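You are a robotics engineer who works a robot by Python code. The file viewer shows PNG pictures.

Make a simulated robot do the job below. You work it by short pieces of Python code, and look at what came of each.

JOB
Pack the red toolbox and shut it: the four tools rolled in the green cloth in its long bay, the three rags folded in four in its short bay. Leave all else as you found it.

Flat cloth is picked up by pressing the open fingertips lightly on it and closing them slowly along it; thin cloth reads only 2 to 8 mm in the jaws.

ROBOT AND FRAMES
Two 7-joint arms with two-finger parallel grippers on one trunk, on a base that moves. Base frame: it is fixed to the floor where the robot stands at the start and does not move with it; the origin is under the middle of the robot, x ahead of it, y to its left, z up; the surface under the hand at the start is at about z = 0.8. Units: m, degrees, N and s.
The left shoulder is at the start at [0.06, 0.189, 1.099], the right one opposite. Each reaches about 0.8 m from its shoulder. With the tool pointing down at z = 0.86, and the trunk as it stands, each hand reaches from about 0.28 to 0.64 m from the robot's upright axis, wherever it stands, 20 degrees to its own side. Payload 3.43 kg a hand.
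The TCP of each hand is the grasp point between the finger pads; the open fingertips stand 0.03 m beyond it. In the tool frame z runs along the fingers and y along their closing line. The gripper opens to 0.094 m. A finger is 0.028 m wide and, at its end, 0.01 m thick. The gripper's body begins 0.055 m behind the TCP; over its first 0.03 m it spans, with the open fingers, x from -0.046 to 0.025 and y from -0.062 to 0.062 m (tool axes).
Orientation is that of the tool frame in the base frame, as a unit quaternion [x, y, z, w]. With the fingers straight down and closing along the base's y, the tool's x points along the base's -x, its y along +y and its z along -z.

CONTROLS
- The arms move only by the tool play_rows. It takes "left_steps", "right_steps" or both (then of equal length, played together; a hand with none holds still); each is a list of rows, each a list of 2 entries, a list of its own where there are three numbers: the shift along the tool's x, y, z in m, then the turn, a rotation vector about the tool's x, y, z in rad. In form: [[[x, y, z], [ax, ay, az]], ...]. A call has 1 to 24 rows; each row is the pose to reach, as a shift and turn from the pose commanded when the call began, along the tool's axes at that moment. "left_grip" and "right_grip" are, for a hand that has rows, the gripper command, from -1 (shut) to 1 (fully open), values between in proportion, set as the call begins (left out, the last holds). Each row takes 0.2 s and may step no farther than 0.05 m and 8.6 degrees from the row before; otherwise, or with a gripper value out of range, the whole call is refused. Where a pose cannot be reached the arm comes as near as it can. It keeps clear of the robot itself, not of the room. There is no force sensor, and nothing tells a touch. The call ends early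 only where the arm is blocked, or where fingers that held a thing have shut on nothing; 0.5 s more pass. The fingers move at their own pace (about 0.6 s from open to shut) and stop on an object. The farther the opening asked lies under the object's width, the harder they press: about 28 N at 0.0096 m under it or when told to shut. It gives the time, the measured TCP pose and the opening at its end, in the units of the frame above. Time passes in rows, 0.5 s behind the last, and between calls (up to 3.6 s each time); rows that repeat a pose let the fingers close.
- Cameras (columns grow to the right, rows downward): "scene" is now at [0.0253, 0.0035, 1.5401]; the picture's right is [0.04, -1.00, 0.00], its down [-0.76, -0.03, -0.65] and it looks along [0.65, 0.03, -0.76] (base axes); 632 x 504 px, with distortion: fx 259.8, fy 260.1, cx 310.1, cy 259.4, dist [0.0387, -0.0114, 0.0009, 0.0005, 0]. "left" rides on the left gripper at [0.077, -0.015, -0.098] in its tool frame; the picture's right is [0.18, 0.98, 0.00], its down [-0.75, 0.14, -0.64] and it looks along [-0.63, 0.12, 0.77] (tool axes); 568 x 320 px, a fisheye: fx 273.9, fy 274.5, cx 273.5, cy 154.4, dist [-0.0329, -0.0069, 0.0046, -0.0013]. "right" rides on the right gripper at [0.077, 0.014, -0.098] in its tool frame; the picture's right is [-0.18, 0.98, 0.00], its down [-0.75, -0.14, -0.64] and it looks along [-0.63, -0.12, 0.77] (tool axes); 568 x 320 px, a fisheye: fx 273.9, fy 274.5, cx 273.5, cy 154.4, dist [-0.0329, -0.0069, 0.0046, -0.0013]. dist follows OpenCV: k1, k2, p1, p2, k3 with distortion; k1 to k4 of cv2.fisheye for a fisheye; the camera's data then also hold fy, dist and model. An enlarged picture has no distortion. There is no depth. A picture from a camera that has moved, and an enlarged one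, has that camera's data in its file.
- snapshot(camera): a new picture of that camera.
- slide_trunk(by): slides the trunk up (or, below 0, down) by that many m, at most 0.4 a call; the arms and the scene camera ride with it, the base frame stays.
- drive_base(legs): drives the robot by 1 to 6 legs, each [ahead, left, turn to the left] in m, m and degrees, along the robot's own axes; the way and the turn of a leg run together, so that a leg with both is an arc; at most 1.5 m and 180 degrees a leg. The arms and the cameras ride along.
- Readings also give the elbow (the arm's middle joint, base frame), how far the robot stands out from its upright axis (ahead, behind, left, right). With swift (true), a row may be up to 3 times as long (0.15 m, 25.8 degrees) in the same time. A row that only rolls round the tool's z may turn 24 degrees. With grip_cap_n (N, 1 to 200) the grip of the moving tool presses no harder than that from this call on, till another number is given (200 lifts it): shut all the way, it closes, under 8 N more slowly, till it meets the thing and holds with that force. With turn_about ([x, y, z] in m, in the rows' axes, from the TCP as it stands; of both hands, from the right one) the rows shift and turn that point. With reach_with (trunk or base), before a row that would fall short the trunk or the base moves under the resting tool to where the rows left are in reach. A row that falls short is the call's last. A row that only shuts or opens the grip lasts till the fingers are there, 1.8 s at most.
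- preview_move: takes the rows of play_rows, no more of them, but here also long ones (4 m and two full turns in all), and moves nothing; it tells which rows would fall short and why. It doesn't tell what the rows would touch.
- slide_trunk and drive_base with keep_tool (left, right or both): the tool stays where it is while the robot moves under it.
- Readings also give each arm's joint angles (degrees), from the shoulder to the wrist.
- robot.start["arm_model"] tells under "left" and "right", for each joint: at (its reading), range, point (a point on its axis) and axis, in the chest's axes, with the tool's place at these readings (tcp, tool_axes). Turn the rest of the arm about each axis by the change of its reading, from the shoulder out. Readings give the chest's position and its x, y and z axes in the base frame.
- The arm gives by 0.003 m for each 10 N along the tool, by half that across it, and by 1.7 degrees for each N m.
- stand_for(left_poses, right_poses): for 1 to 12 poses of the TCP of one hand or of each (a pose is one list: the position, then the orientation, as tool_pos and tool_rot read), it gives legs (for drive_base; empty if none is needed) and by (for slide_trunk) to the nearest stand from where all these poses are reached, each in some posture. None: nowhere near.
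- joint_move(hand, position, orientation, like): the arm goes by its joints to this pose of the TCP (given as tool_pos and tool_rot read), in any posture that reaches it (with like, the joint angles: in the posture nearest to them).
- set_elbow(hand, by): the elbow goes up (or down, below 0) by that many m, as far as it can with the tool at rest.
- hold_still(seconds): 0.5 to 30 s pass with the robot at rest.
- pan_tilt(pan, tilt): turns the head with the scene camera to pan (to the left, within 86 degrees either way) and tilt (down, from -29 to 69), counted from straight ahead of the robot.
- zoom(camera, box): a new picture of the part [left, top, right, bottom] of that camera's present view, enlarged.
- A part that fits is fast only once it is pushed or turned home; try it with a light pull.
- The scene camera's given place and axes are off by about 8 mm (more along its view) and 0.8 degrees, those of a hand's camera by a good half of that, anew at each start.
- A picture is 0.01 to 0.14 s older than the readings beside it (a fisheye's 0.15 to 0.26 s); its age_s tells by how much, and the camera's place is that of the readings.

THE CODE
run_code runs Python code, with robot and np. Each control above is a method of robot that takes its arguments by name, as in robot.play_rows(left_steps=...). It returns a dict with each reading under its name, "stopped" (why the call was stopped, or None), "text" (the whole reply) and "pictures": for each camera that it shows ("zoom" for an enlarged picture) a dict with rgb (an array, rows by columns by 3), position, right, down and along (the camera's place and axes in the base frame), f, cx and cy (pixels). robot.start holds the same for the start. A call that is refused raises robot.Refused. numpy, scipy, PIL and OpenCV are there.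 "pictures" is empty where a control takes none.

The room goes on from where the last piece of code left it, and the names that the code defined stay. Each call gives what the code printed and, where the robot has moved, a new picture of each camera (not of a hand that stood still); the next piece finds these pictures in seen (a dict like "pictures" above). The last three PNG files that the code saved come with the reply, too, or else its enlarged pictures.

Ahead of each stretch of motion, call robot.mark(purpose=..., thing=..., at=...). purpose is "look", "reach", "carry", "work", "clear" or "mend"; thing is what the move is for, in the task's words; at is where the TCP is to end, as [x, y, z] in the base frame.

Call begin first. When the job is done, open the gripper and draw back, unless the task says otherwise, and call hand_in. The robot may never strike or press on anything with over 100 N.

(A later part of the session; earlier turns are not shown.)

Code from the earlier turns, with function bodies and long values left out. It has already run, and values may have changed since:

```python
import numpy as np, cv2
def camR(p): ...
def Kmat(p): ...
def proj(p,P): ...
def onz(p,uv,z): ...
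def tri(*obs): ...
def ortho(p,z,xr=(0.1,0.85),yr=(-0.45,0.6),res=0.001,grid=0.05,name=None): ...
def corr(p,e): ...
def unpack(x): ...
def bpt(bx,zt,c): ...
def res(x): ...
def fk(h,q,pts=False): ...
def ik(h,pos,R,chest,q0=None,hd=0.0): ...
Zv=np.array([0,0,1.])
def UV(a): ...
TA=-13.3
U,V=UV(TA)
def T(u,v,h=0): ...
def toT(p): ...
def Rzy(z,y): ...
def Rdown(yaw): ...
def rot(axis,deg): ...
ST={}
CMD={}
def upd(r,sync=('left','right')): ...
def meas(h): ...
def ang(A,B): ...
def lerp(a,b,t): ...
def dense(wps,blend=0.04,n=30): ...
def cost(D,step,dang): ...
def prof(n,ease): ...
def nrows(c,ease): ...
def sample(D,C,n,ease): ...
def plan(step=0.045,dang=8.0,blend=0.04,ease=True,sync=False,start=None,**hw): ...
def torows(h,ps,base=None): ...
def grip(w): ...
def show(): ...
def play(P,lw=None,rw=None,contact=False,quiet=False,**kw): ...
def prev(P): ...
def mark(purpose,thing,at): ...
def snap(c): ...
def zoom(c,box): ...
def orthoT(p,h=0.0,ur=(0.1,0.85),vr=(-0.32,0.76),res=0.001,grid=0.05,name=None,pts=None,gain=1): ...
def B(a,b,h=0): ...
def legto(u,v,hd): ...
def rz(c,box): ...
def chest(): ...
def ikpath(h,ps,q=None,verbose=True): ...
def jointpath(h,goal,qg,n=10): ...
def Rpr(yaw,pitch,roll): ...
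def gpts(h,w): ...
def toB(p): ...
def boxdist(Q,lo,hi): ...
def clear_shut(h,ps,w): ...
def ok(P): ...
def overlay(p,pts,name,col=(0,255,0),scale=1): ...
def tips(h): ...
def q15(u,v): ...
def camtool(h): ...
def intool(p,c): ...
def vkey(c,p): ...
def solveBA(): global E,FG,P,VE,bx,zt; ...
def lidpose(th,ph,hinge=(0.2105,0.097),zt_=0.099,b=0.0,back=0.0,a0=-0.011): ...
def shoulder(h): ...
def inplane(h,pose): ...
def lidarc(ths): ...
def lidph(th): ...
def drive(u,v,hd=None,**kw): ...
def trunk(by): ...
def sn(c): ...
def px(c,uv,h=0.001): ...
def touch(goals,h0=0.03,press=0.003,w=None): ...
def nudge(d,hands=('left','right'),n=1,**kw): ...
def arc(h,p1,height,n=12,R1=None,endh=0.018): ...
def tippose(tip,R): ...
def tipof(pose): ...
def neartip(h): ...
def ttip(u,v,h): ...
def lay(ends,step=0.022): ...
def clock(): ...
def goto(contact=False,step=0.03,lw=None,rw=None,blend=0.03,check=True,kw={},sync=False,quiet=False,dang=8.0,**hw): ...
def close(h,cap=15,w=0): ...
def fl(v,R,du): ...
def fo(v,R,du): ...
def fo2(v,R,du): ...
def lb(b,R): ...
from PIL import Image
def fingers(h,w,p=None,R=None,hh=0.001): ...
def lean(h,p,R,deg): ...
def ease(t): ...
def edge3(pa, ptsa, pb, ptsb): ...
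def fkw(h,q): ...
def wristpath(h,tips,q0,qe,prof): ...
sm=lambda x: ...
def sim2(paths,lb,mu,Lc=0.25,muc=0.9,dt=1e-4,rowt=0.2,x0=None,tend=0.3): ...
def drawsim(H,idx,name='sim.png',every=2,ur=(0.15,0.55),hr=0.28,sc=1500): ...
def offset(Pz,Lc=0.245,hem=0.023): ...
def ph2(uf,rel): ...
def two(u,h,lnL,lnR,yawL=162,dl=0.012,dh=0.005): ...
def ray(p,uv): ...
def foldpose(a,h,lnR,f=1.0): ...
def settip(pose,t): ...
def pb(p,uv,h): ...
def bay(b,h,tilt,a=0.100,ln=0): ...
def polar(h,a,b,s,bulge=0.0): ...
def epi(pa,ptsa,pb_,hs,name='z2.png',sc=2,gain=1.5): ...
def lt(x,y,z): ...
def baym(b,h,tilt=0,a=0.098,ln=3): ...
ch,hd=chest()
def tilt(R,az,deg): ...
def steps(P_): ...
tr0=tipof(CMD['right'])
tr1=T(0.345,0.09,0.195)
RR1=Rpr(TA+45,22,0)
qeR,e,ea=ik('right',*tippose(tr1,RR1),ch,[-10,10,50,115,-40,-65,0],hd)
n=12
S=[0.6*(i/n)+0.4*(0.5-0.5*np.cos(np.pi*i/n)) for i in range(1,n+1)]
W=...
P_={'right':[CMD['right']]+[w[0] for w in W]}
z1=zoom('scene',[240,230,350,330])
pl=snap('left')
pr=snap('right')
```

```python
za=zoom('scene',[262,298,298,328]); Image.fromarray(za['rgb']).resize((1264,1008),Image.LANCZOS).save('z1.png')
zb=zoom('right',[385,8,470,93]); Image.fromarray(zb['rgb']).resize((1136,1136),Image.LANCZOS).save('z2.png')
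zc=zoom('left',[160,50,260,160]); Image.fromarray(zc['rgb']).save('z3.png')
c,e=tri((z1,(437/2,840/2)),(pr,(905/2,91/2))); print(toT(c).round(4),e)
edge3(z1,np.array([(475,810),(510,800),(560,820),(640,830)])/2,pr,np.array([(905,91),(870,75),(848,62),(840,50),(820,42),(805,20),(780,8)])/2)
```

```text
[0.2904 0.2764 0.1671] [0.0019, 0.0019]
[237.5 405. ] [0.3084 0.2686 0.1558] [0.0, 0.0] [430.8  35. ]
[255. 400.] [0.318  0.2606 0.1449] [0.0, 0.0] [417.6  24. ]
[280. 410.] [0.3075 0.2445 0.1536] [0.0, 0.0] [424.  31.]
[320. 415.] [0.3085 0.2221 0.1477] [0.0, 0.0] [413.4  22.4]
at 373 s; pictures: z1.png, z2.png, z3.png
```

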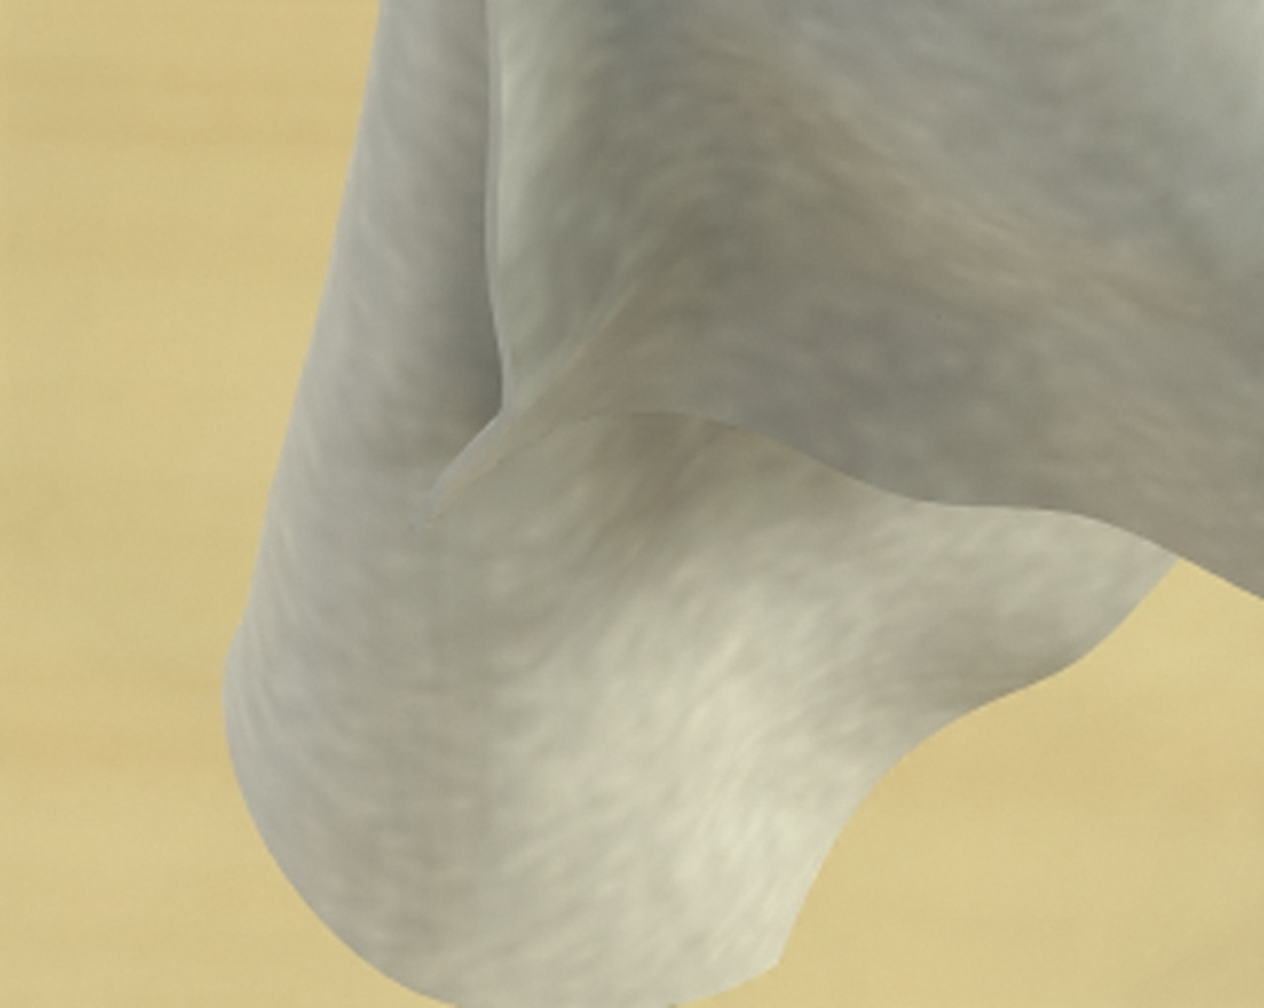

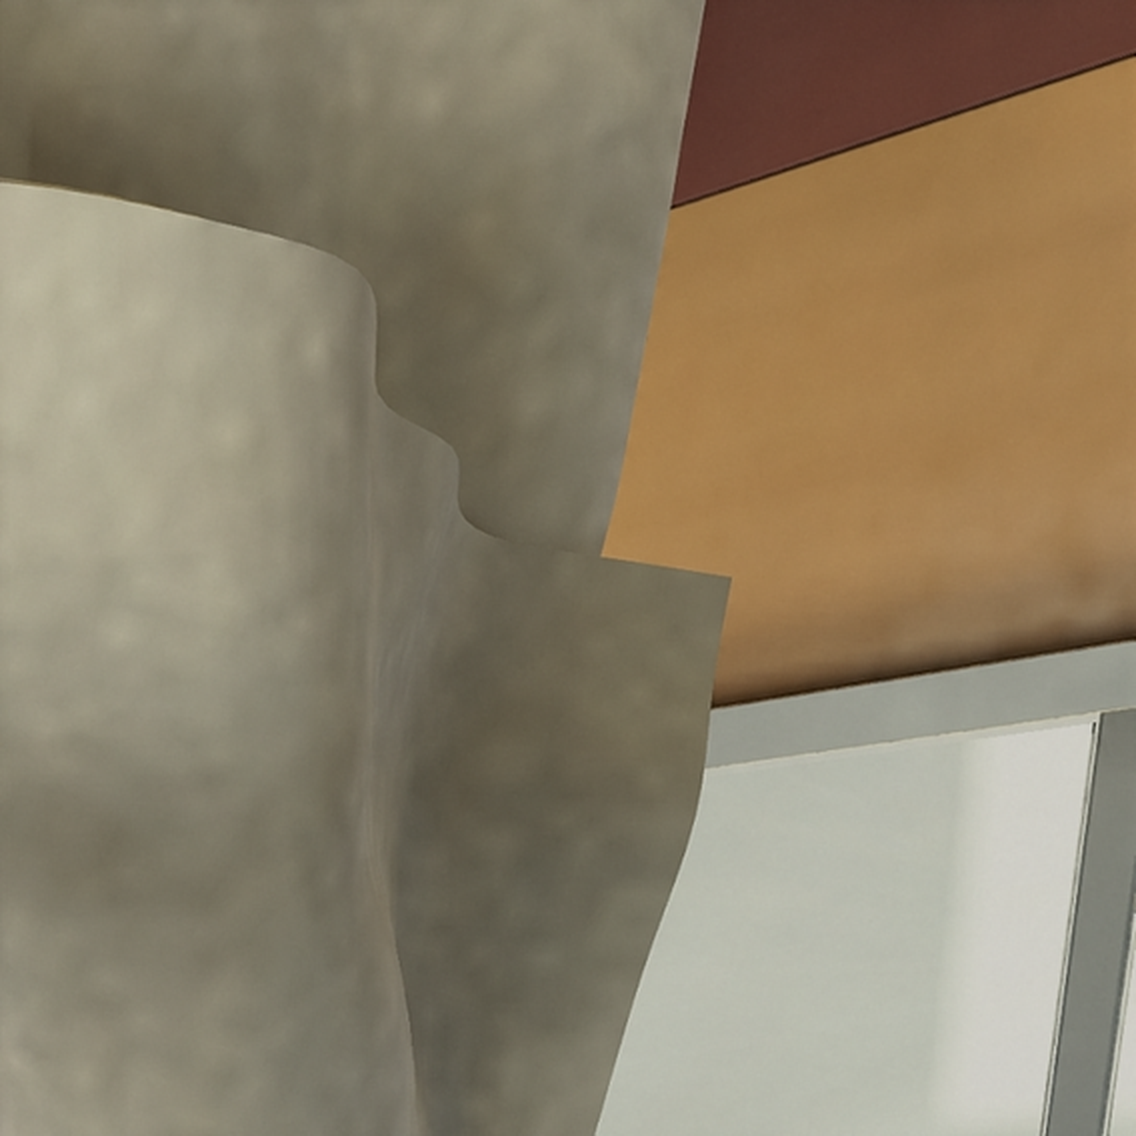

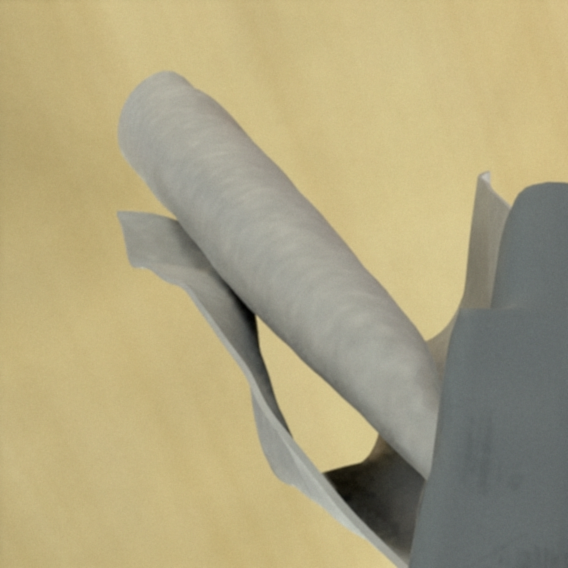

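```python
tl0=tipof(CMD['left']); R0=CMD['left'][1]; tl1=T(0.405,0.262,0.392)
tr0=tipof(CMD['right']); Rr0=CMD['right'][1]; tr1=T(0.325,0.135,0.20); RR1=Rpr(TA+40,18,0)
n=13; S=[0.6*(i/n)+0.4*(0.5-0.5*np.cos(np.pi*i/n)) for i in range(1,n+1)]
L=[tippose(tl0+(tl1-tl0)*s,R0@rot(Zv,-72*s)) for s in S]
Rr=[tippose(tr0+(tr1-tr0)*s,lerp((tr0,Rr0),(tr0,RR1),s)[1]) for s in S]
P_={'left':L,'right':Rr}; steps(P_)
if ok(P_):
    mark('reach','white rag, second corner',Rr[-1][0])
    play(P_,rw=0.036)
```

```text
left 13 max turn 6.8 max step 0.005
right 13 max turn 0.6 max step 0.005
err {'left': ([-0.0004, -0.0004, -0.0002], np.float64(0.54)), 'right': ([0.0008, -0.0006, -0.0002], np.float64(0.5))}
left T [0.3929 0.2541 0.4183] w 0.0018 q [-24.6, 11.0, 4.2, 99.7, -29.3, 52.4, -3.4]
right T [0.3041 0.1163 0.2091] w 0.0366 q [-4.7, 22.7, 50.2, 124.7, -33.0, -86.2, -10.2]
t 375.8 base T [-0.0791  0.1645] -12.4 chest z 1.1886 stopped None
at 376 s; pictures: scene, right, left
```

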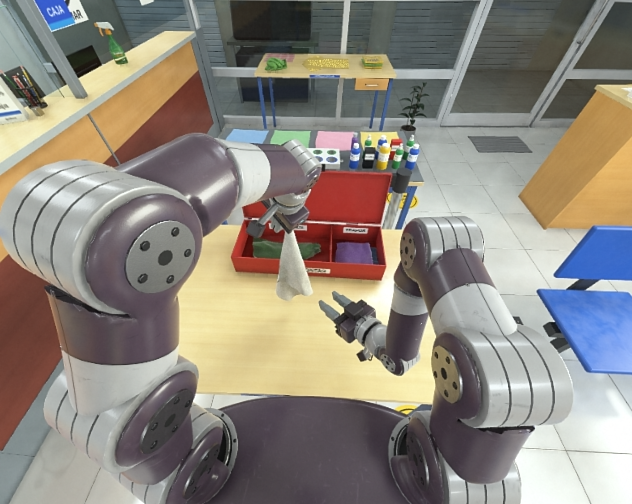

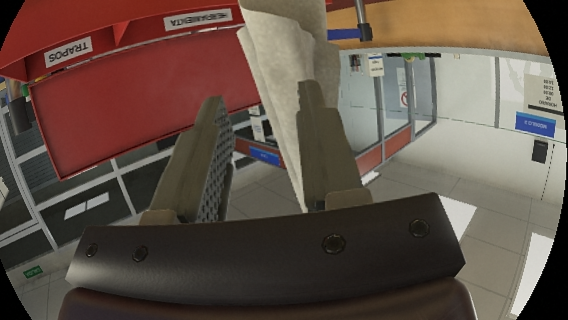

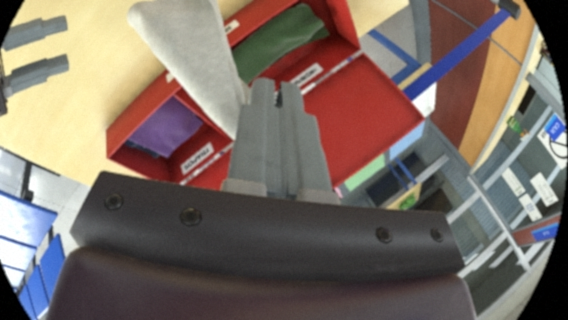

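```python
z1=zoom('scene',[255,235,355,315]); Image.fromarray(z1['rgb']).resize((1264,1008),Image.LANCZOS).save('z1.png')
pr=snap('right'); Image.fromarray(pr['rgb']).resize((1136,640),Image.LANCZOS).save('r.png')
```

```text
at 378 s; pictures: z1.png, r.png
```

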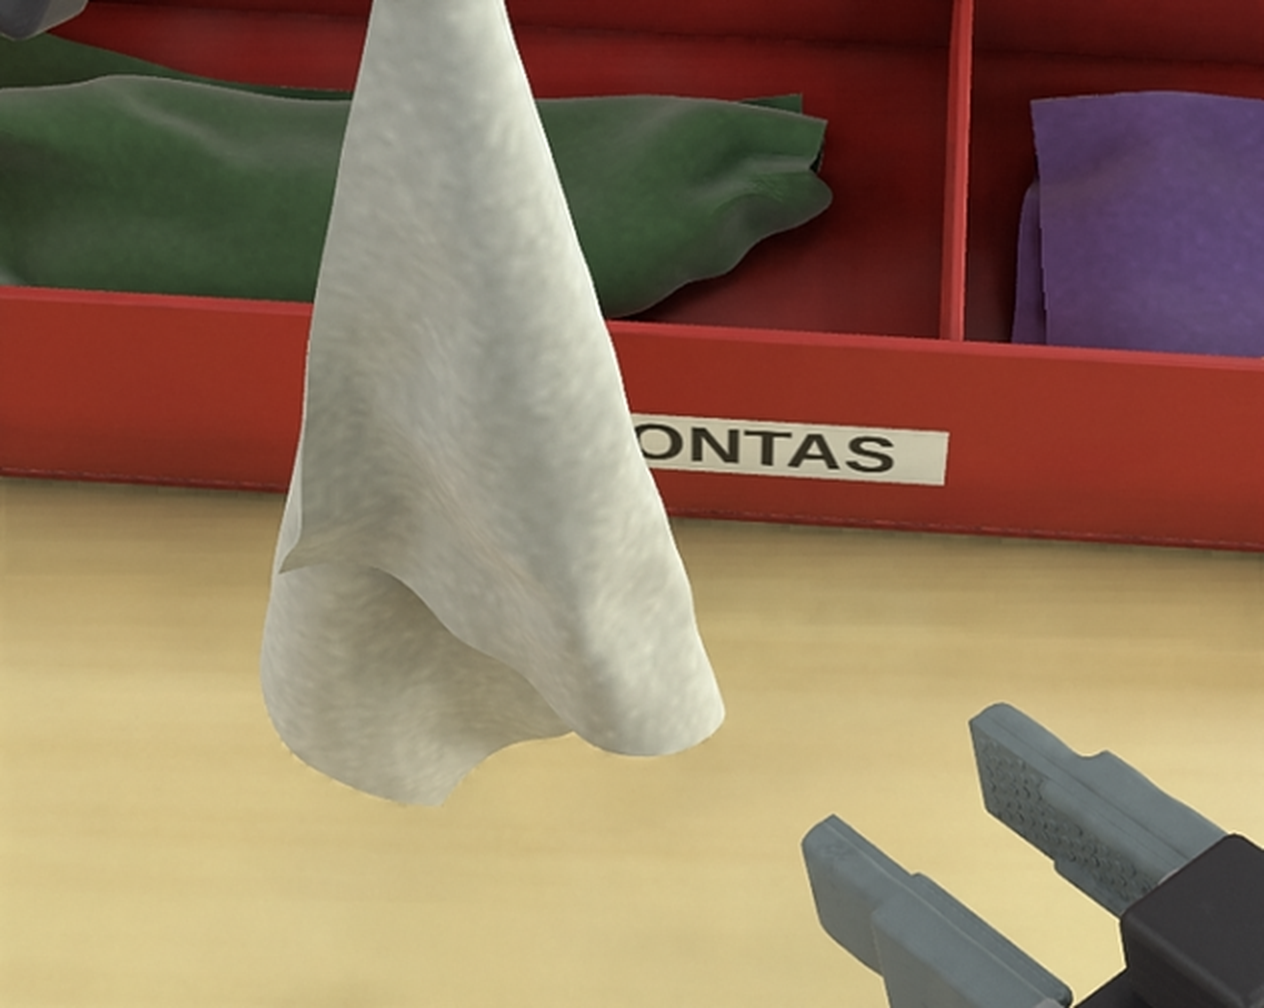

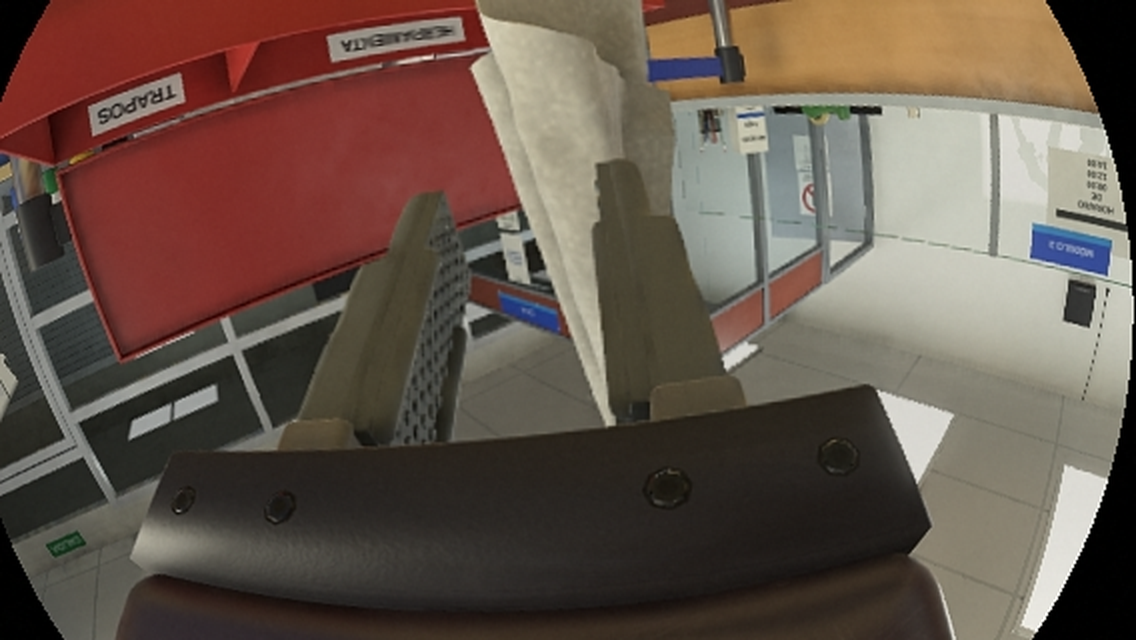

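```python
p0,R0=CMD['left']; n=10; S=[0.6*(i/n)+0.4*(0.5-0.5*np.cos(np.pi*i/n)) for i in range(1,n+1)]
P_={'left':[(p0,R0@rot(Zv,-100*s)) for s in S]}
if ok(P_):
    mark('work','white rag, second corner',p0)
    play(P_)
```

```text
err {'left': ([0.0003, 0.0007, 0.0001], np.float64(0.09))}
left T [0.393  0.2548 0.4184] w 0.0018 q [-24.5, 8.4, 9.1, 96.9, -29.1, 52.7, 96.3]
right T [0.3041 0.1163 0.2091] w 0.0366 q [-4.7, 22.7, 50.1, 124.7, -33.1, -86.2, -10.1]
t 380.4 base T [-0.0791  0.1645] -12.4 chest z 1.1886 stopped None
at 381 s; pictures: scene, left
```

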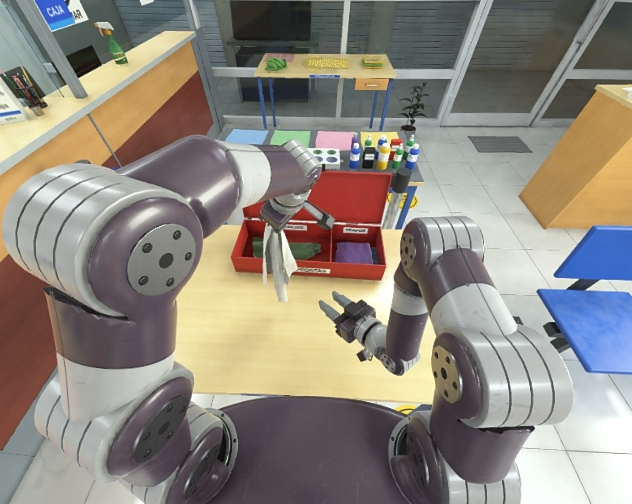

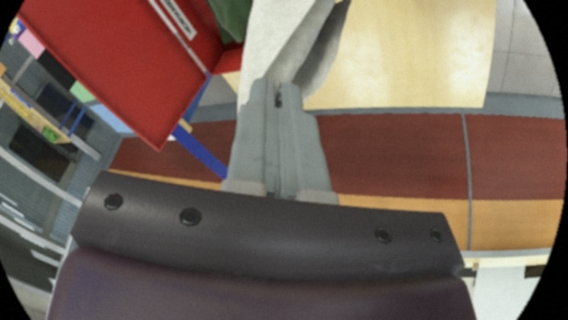

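```python
z1=zoom('scene',[250,220,360,310]); Image.fromarray(z1['rgb']).resize((1264,1008),Image.LANCZOS).save('z1.png')
pr=snap('right'); Image.fromarray(pr['rgb']).resize((1136,640),Image.LANCZOS).save('r.png')
```

```text
at 383 s; pictures: z1.png, r.png
```

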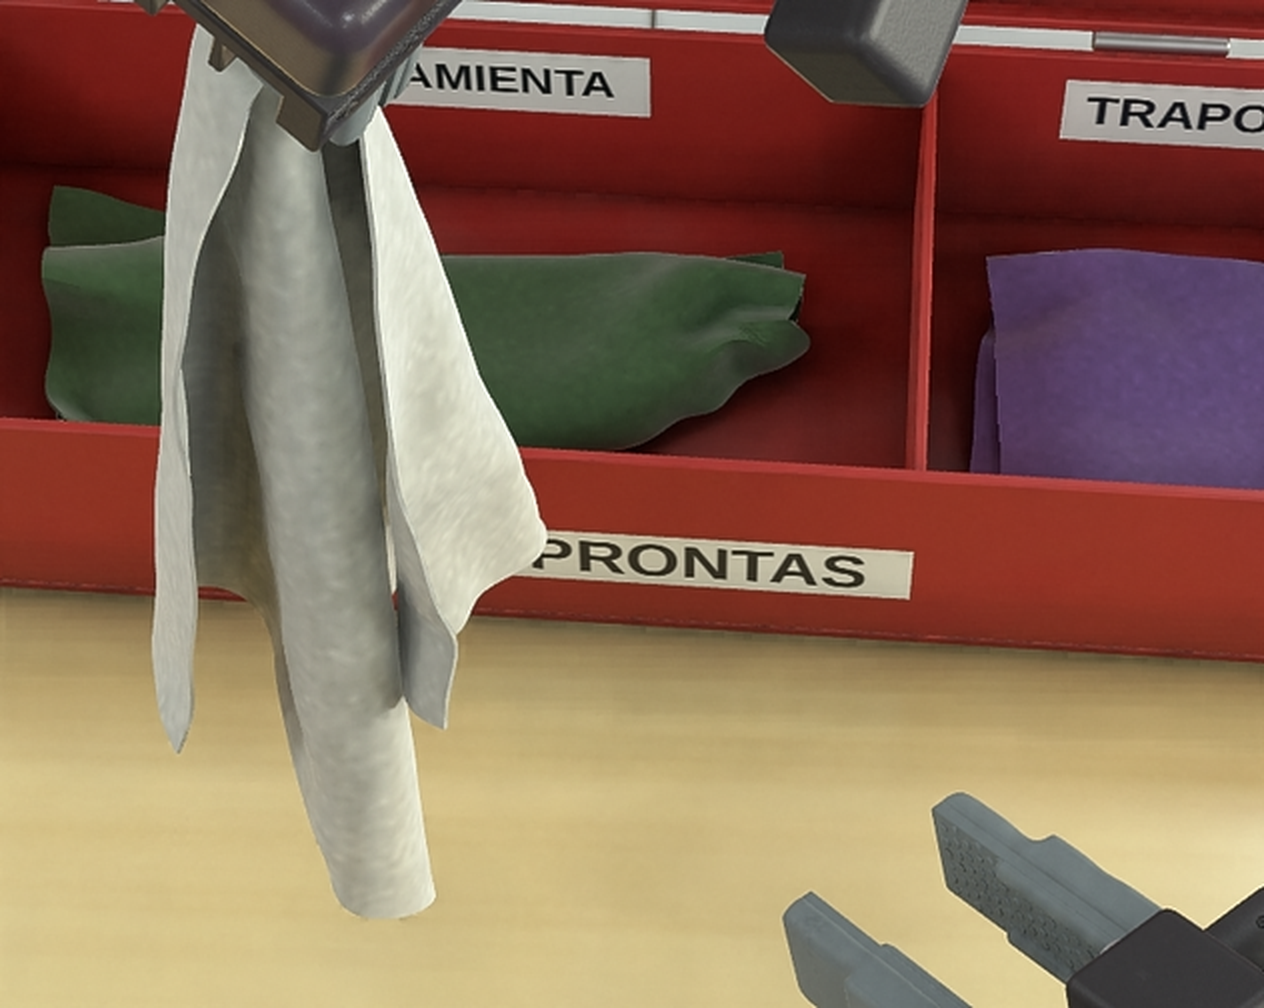

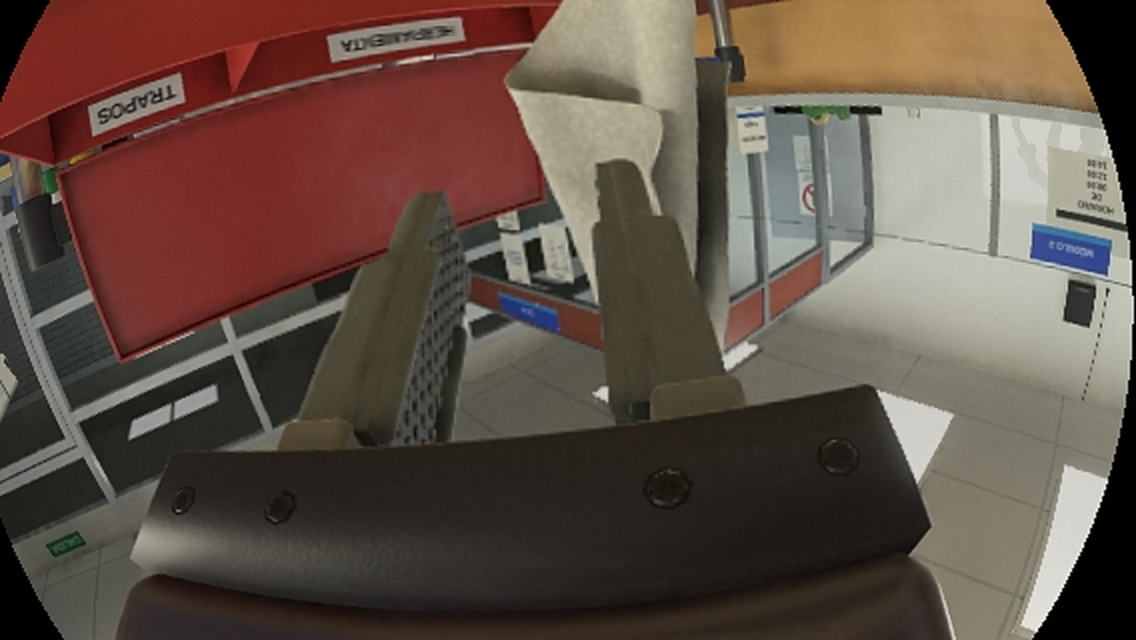

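```python
za=zoom('scene',[272,262,306,292]); Image.fromarray(za['rgb']).resize((1264,1008),Image.LANCZOS).save('z1.png')
zb=zoom('right',[250,15,370,135]); Image.fromarray(zb['rgb']).resize((1136,1136),Image.LANCZOS).save('z2.png')
zc=zoom('left',[215,2,365,130]); Image.fromarray(zc['rgb']).save('z3.png')
c,e=tri((z1,(447/2,728/2)),(pr,(662/2,115/2))); print(toT(c).round(4),e)
```

```text
[0.3782 0.2484 0.1818] [0.0005, 0.0005]
at 383 s; pictures: z1.png, z2.png, z3.png
```

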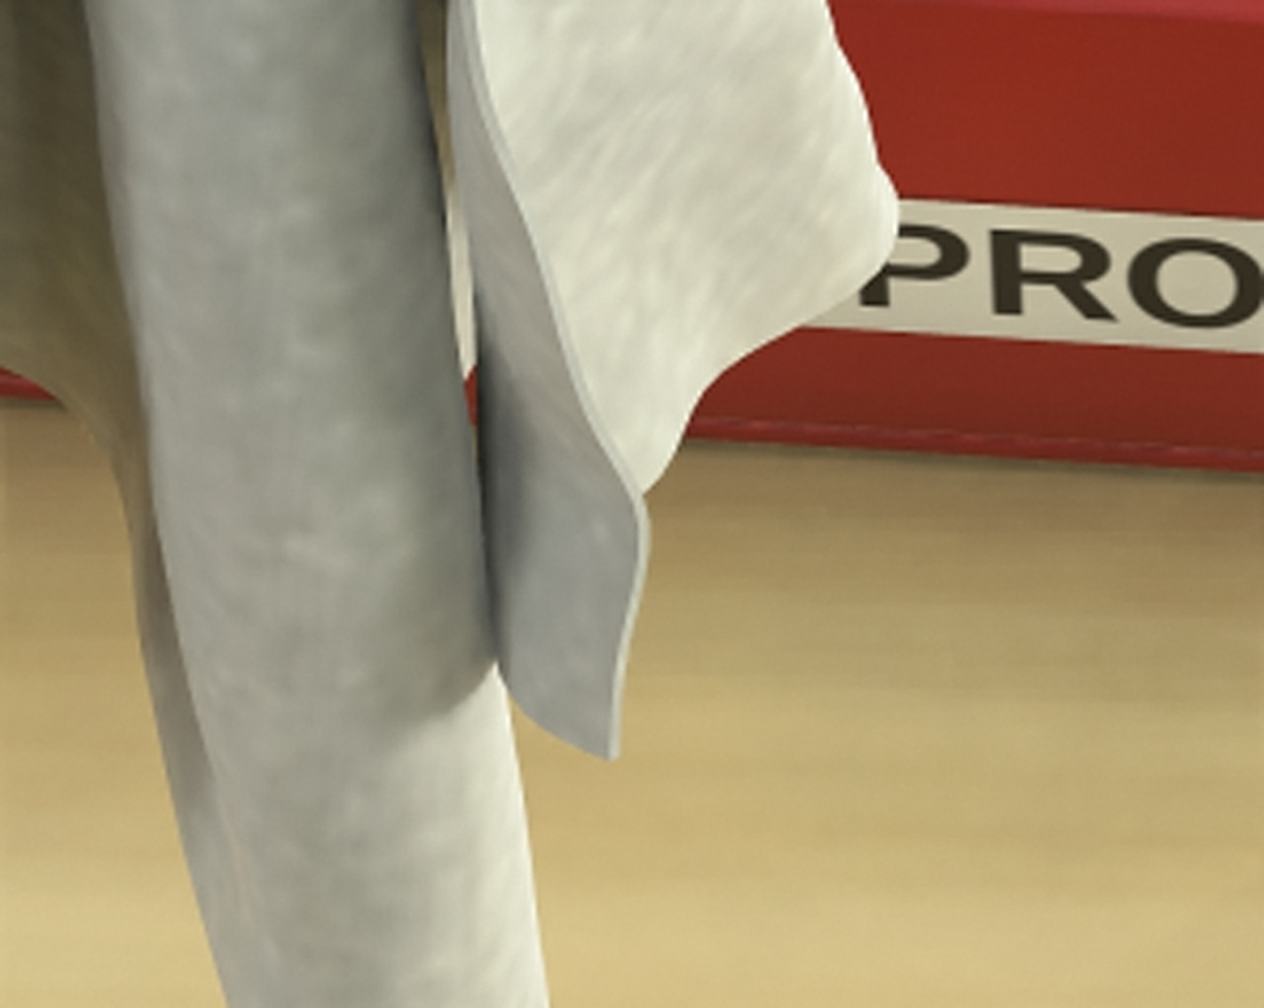

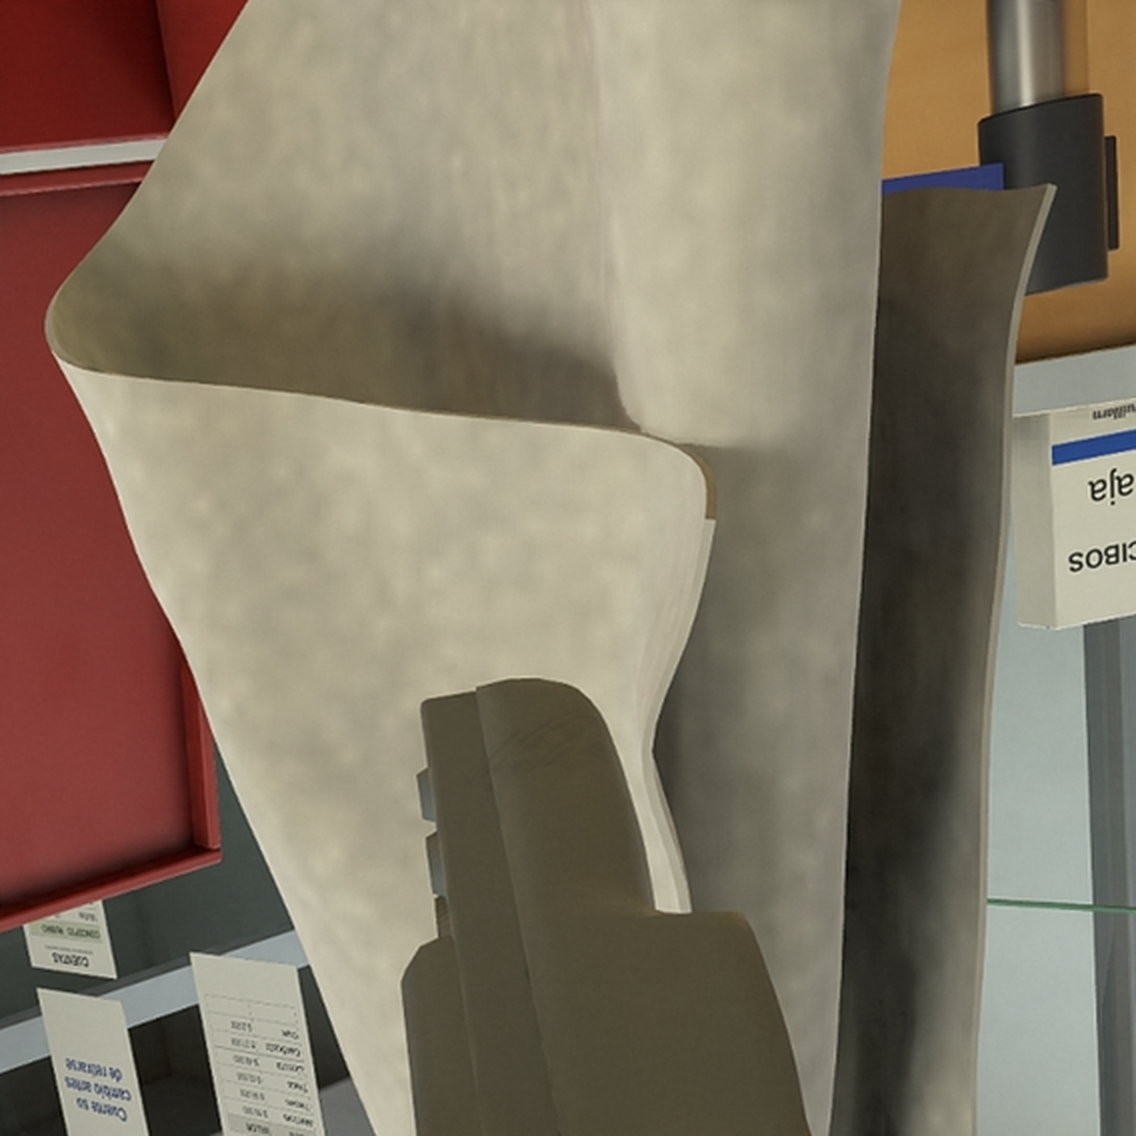

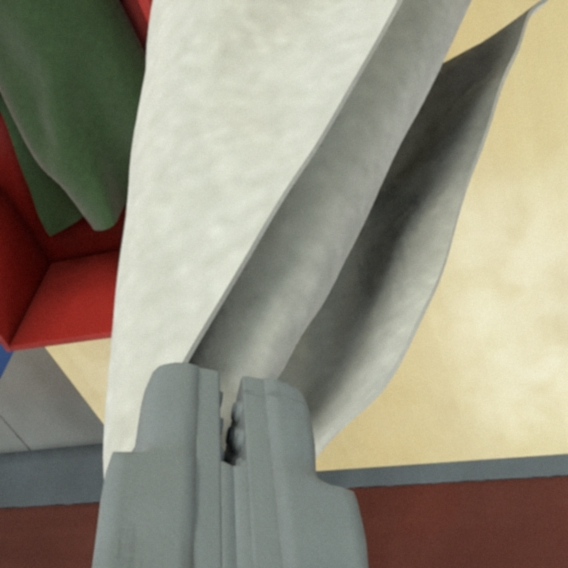

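```python
c,e=tri((z1,(180/2,752/2)),(zb,(1052/2,186/2))); print('left corner',toT(c).round(4),e)
Cw,e=tri((za,(612/2,758/2)),(zb,(711/2,519/2))); print('corner',toT(Cw).round(4),e)
print('lower edge'); edge3(za,np.array([(570,745),(530,718),(503,680),(660,478),(700,395),(800,320),(890,250)])/2,zb,np.array([(711,519),(712,475),(690,450),(640,432),(450,413),(250,390),(80,370),(50,330)])/2)
print('up edge'); edge3(za,np.array([(625,640),(645,520),(590,420),(540,260)])/2,zb,np.array([(711,519),(700,600),(670,690),(652,750),(675,830),(688,910)])/2)
print('centre lobe'); 
for uv in [(497,660),(470,370)]:
    print([px(za,(uv[0]/2,uv[1]/2),hh).round(4).tolist() for hh in (0.17,0.18,0.19,0.2)])
cam=zb['position']
for uv in [(862,520),(600,300)]:
    d=ray(zb,(uv[0]/2,uv[1]/2))[0]; print([toT(cam+d*t).round(3).tolist() for t in (0.24,0.26,0.28,0.30)])
```

```text
left corner [0.3847 0.3226 0.1576] [0.0005, 0.0005]
corner [0.3763 0.2476 0.1859] [0.0008, 0.0008]
lower edge
[285.  372.5] [0.38   0.2523 0.1821] [0.0006, 0.0006] [356. 239.]
[265. 359.] [0.3831 0.2561 0.1823] [0.0009, 0.0009] [356. 239.]
[251.5 340. ] [0.3866 0.2593 0.1826] [0.0004, 0.0004] [356. 239.]
[330. 239.] [0.4188 0.2486 0.1708] [0.0001, 0.0001] [221.6 206.1]
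[350.  197.5] [0.4316 0.2459 0.1676] [0.0001, 0.0001] [176.7 200.9]
[400. 160.] [0.4445 0.2373 0.1634] [0.0001, 0.0001] [116.2 194. ]
[445. 125.] [0.4569 0.2293 0.1593] [0.0001, 0.0001] [ 60.5 187.4]
up edge
[312.5 320. ] [0.3807 0.2466 0.1977] [0.0, 0.0] [344.8 315.5]
[322.5 260. ] [0.3858 0.2445 0.2097] [0.0, 0.0] [326.9 371.9]
[295. 210.] [0.3882 0.249  0.2214] [0.0, 0.0] [337.9 417.8]
[270. 130.] [0.3955 0.2549 0.233 ] [0.002, 0.002] [343.8 453.6]
centre lobe
[[0.3972, 0.2623, 0.17], [0.3903, 0.2608, 0.18], [0.3833, 0.2593, 0.19], [0.3764, 0.2578, 0.2]]
[[0.4318, 0.2687, 0.17], [0.4244, 0.2671, 0.18], [0.4169, 0.2655, 0.19], [0.4094, 0.2639, 0.2]]
[[0.356, 0.246, 0.188], [0.369, 0.262, 0.189], [0.381, 0.278, 0.191], [0.394, 0.293, 0.192]]
[[0.374, 0.231, 0.163], [0.388, 0.246, 0.163], [0.402, 0.26, 0.162], [0.416, 0.274, 0.161]]
at 383 s; pictures: none, as the robot has not moved
```

```python
Rg=Rpr(TA+48,16,0); dv=Rg[:,2]; nv=Rg[:,1]; print(toT(Cw+nv)-toT(Cw))
tipg=Cw+dv*0.022-nv*0.008-Rg[:,0]*0.010
print(toT(tipg))
P_=plan(step=0.024,blend=0.03,right=[tippose(tipg-dv*0.085,Rg),tippose(tipg-dv*0.042,Rg)])
if ok(P_):
    mark('reach','white rag, second corner',tippose(tipg,Rg)[0])
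    play(P_,rw=0.023)
    za=zoom('scene',[272,264,312,296]); Image.fromarray(za['rgb']).resize((1264,1008),Image.LANCZOS).save('z1.png')
    zb=zoom('right',[190,25,340,175]); Image.fromarray(zb['rgb']).resize((1136,1136),Image.LANCZOS).save('z2.png')
```

```text
[-0.7431  0.6691  0.    ]
[0.3982 0.26   0.1895]
err {'right': ([0.0, -0.0001, 0.0005], np.float64(0.32))}
left T [0.3935 0.2546 0.4183] w 0.0018 q [-24.6, 8.5, 9.1, 96.8, -29.1, 52.7, 96.2]
right T [0.352  0.2085 0.2098] w 0.0235 q [-19.5, 28.7, 43.2, 112.1, -27.3, -77.9, -1.8]
t 384.9 base T [-0.0791  0.1645] -12.4 chest z 1.1883 stopped None
at 385 s; pictures: scene, right, z1.png, z2.png
```

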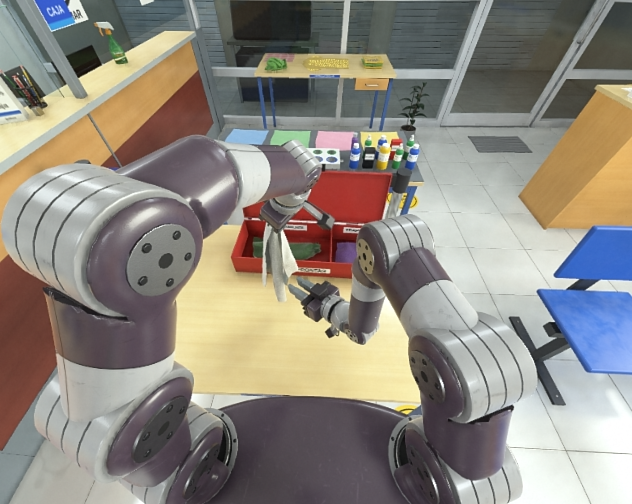

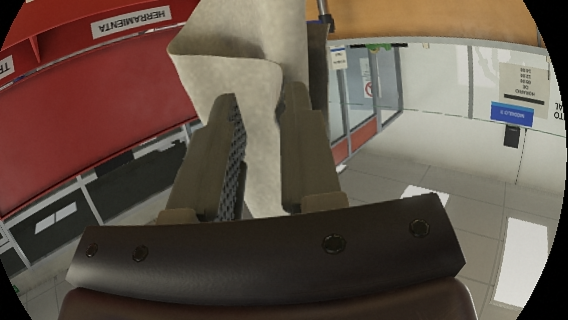

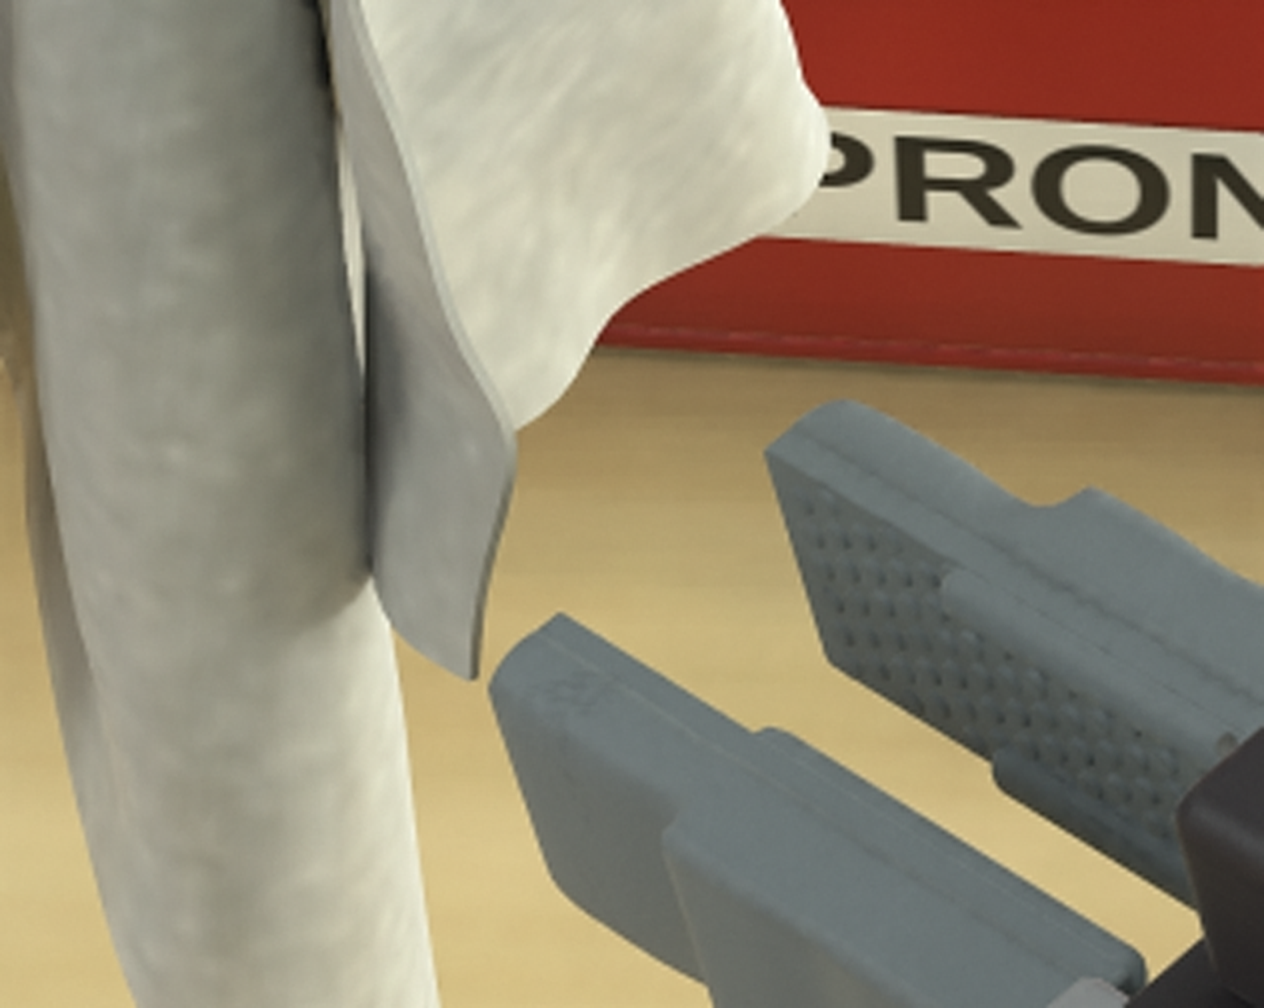

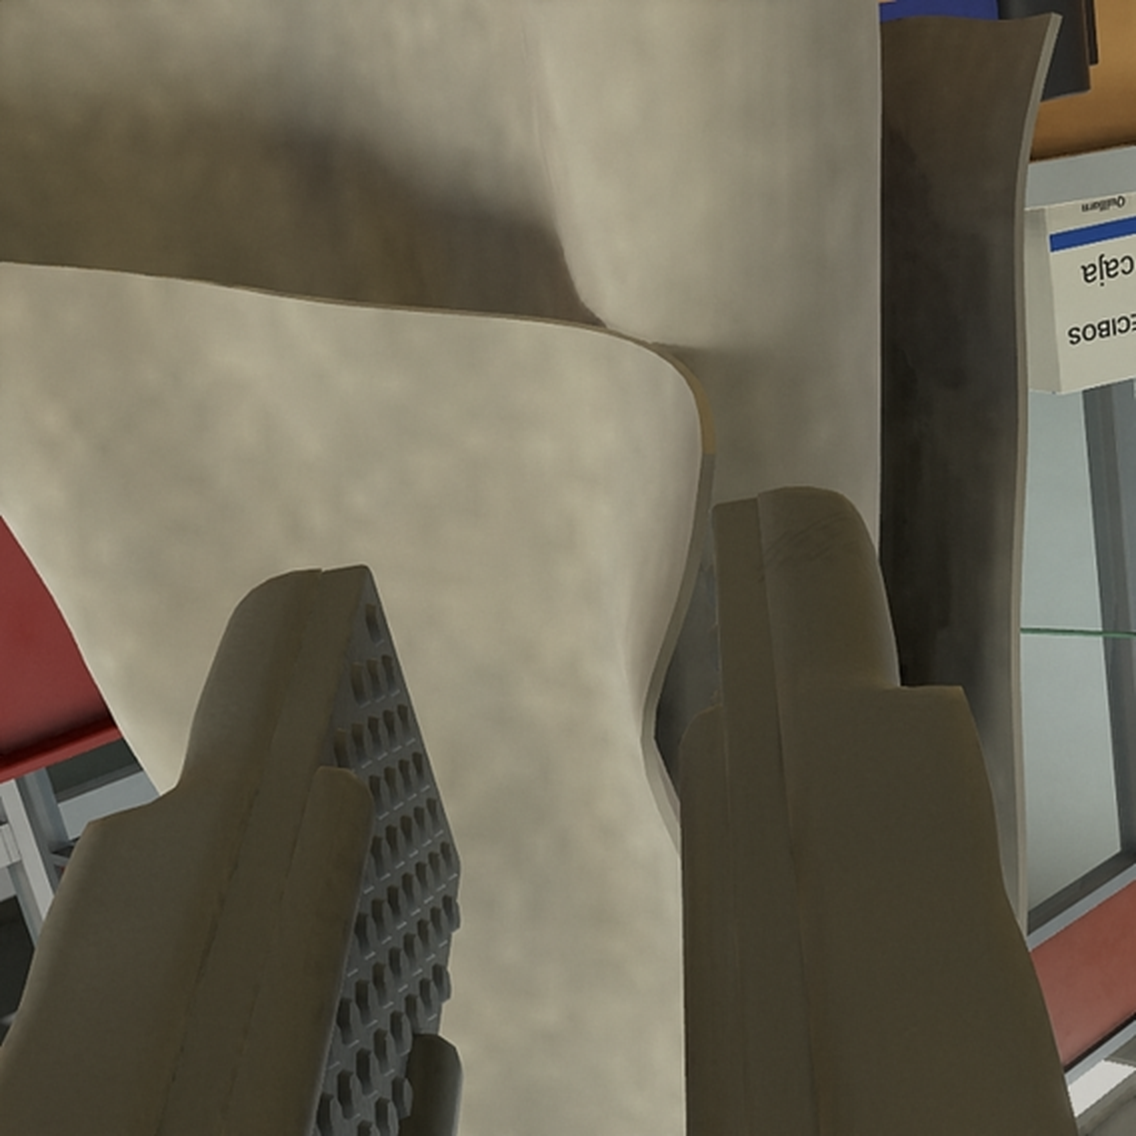

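```python
pm,Rm=meas('right'); tm=pm+Rm[:,2]*0.03
c,e=tri((za,(473/2,679/2)),(zb,(709/2,452/2))); print(toT(c).round(4),e,'from tips',(Rm.T@(c-tm)).round(4),'at grasp',(Rg.T@(c-tipg)).round(4))
g1=c+dv*0.022-nv*0.0065-Rg[:,0]*0.010
print(toT(g1),toT(tipg))
play({'right':[tippose(g1-dv*d,Rg) for d in (0.03,0.016,0.005,0.0)]},quiet=True)
za=zoom('scene',[272,264,312,296]); zb=zoom('right',[190,25,340,175])
Image.fromarray(np.hstack([za['rgb'],zb['rgb'][:504]])).save('z1.png')
```

```text
[0.3734 0.2514 0.1875] [0.0009, 0.0009] from tips [0.009  0.0127 0.0206] at grasp [ 0.0082  0.0126 -0.0216]
[0.3943 0.2648 0.1911] [0.3982 0.26   0.1895]
at 387 s; pictures: scene, right, z1.png
```

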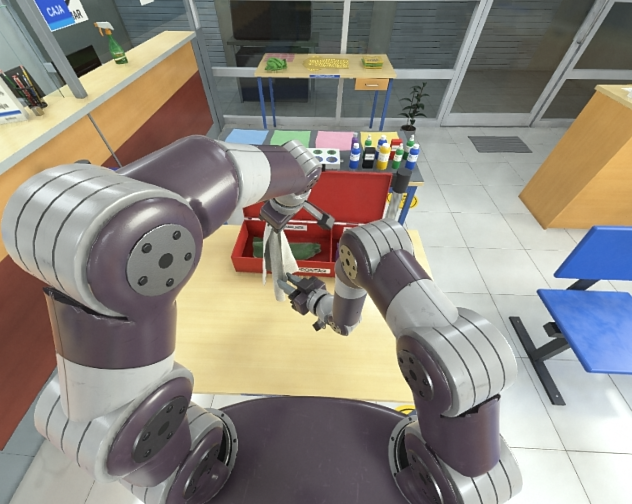

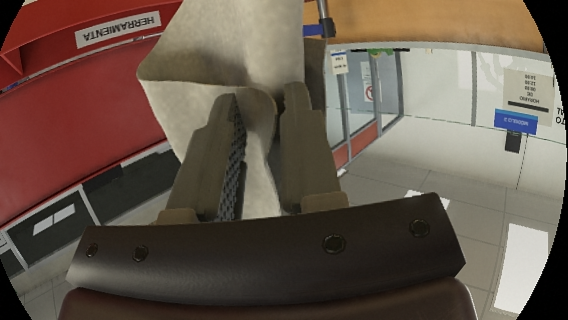

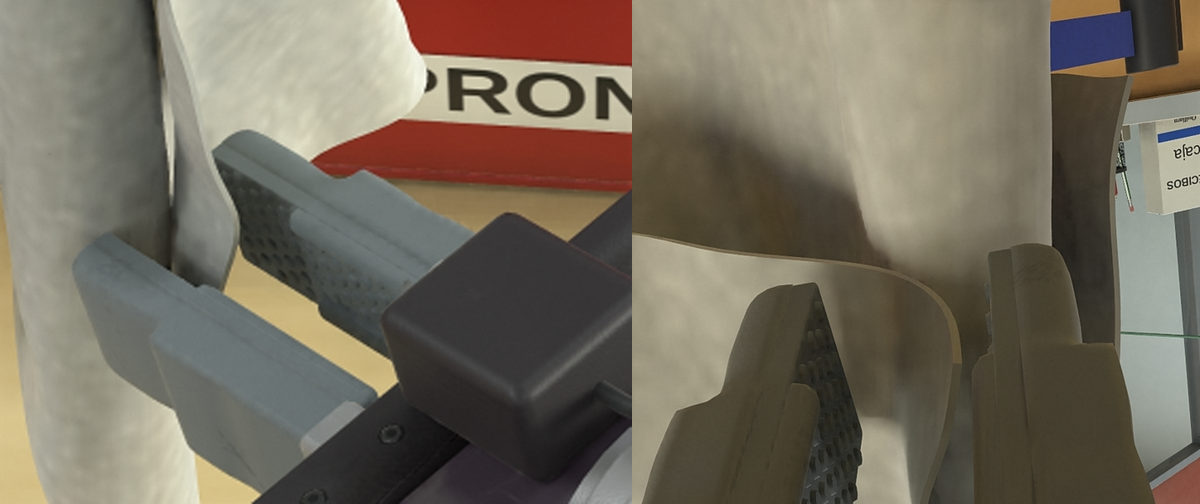

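```python
pm,Rm=meas('right'); tm=pm+Rm[:,2]*0.03
print([ (Rm.T@(zb['position']+ray(zb,(324,363))[0]*t-tm)).round(4).tolist() for t in (0.125,0.13,0.135)])
mark('work','white rag, second corner',CMD['right'][0])
play({'right':[CMD['right']]},rw=0,grip_cap_n=20)
za=zoom('scene',[272,264,312,296]); zb=zoom('right',[190,25,340,175])
Image.fromarray(np.hstack([za['rgb'],zb['rgb'][:504]])).save('z1.png')
```

```text
[[0.0063, 0.0067, -0.0172], [0.0037, 0.0062, -0.0129], [0.0011, 0.0057, -0.0087]]
err {'right': ([-0.0001, 0.0001, 0.0005], np.float64(0.19))}
left T [0.3935 0.2548 0.4183] w 0.0018 q [-24.6, 8.5, 9.1, 96.8, -29.1, 52.7, 96.2]
right T [0.3751 0.2441 0.1995] w 0.0023 q [-24.6, 33.2, 40.3, 105.4, -22.7, -72.8, 0.4]
t 388.1 base T [-0.0791  0.1645] -12.4 chest z 1.1883 stopped None
at 389 s; pictures: scene, right, z1.png
```

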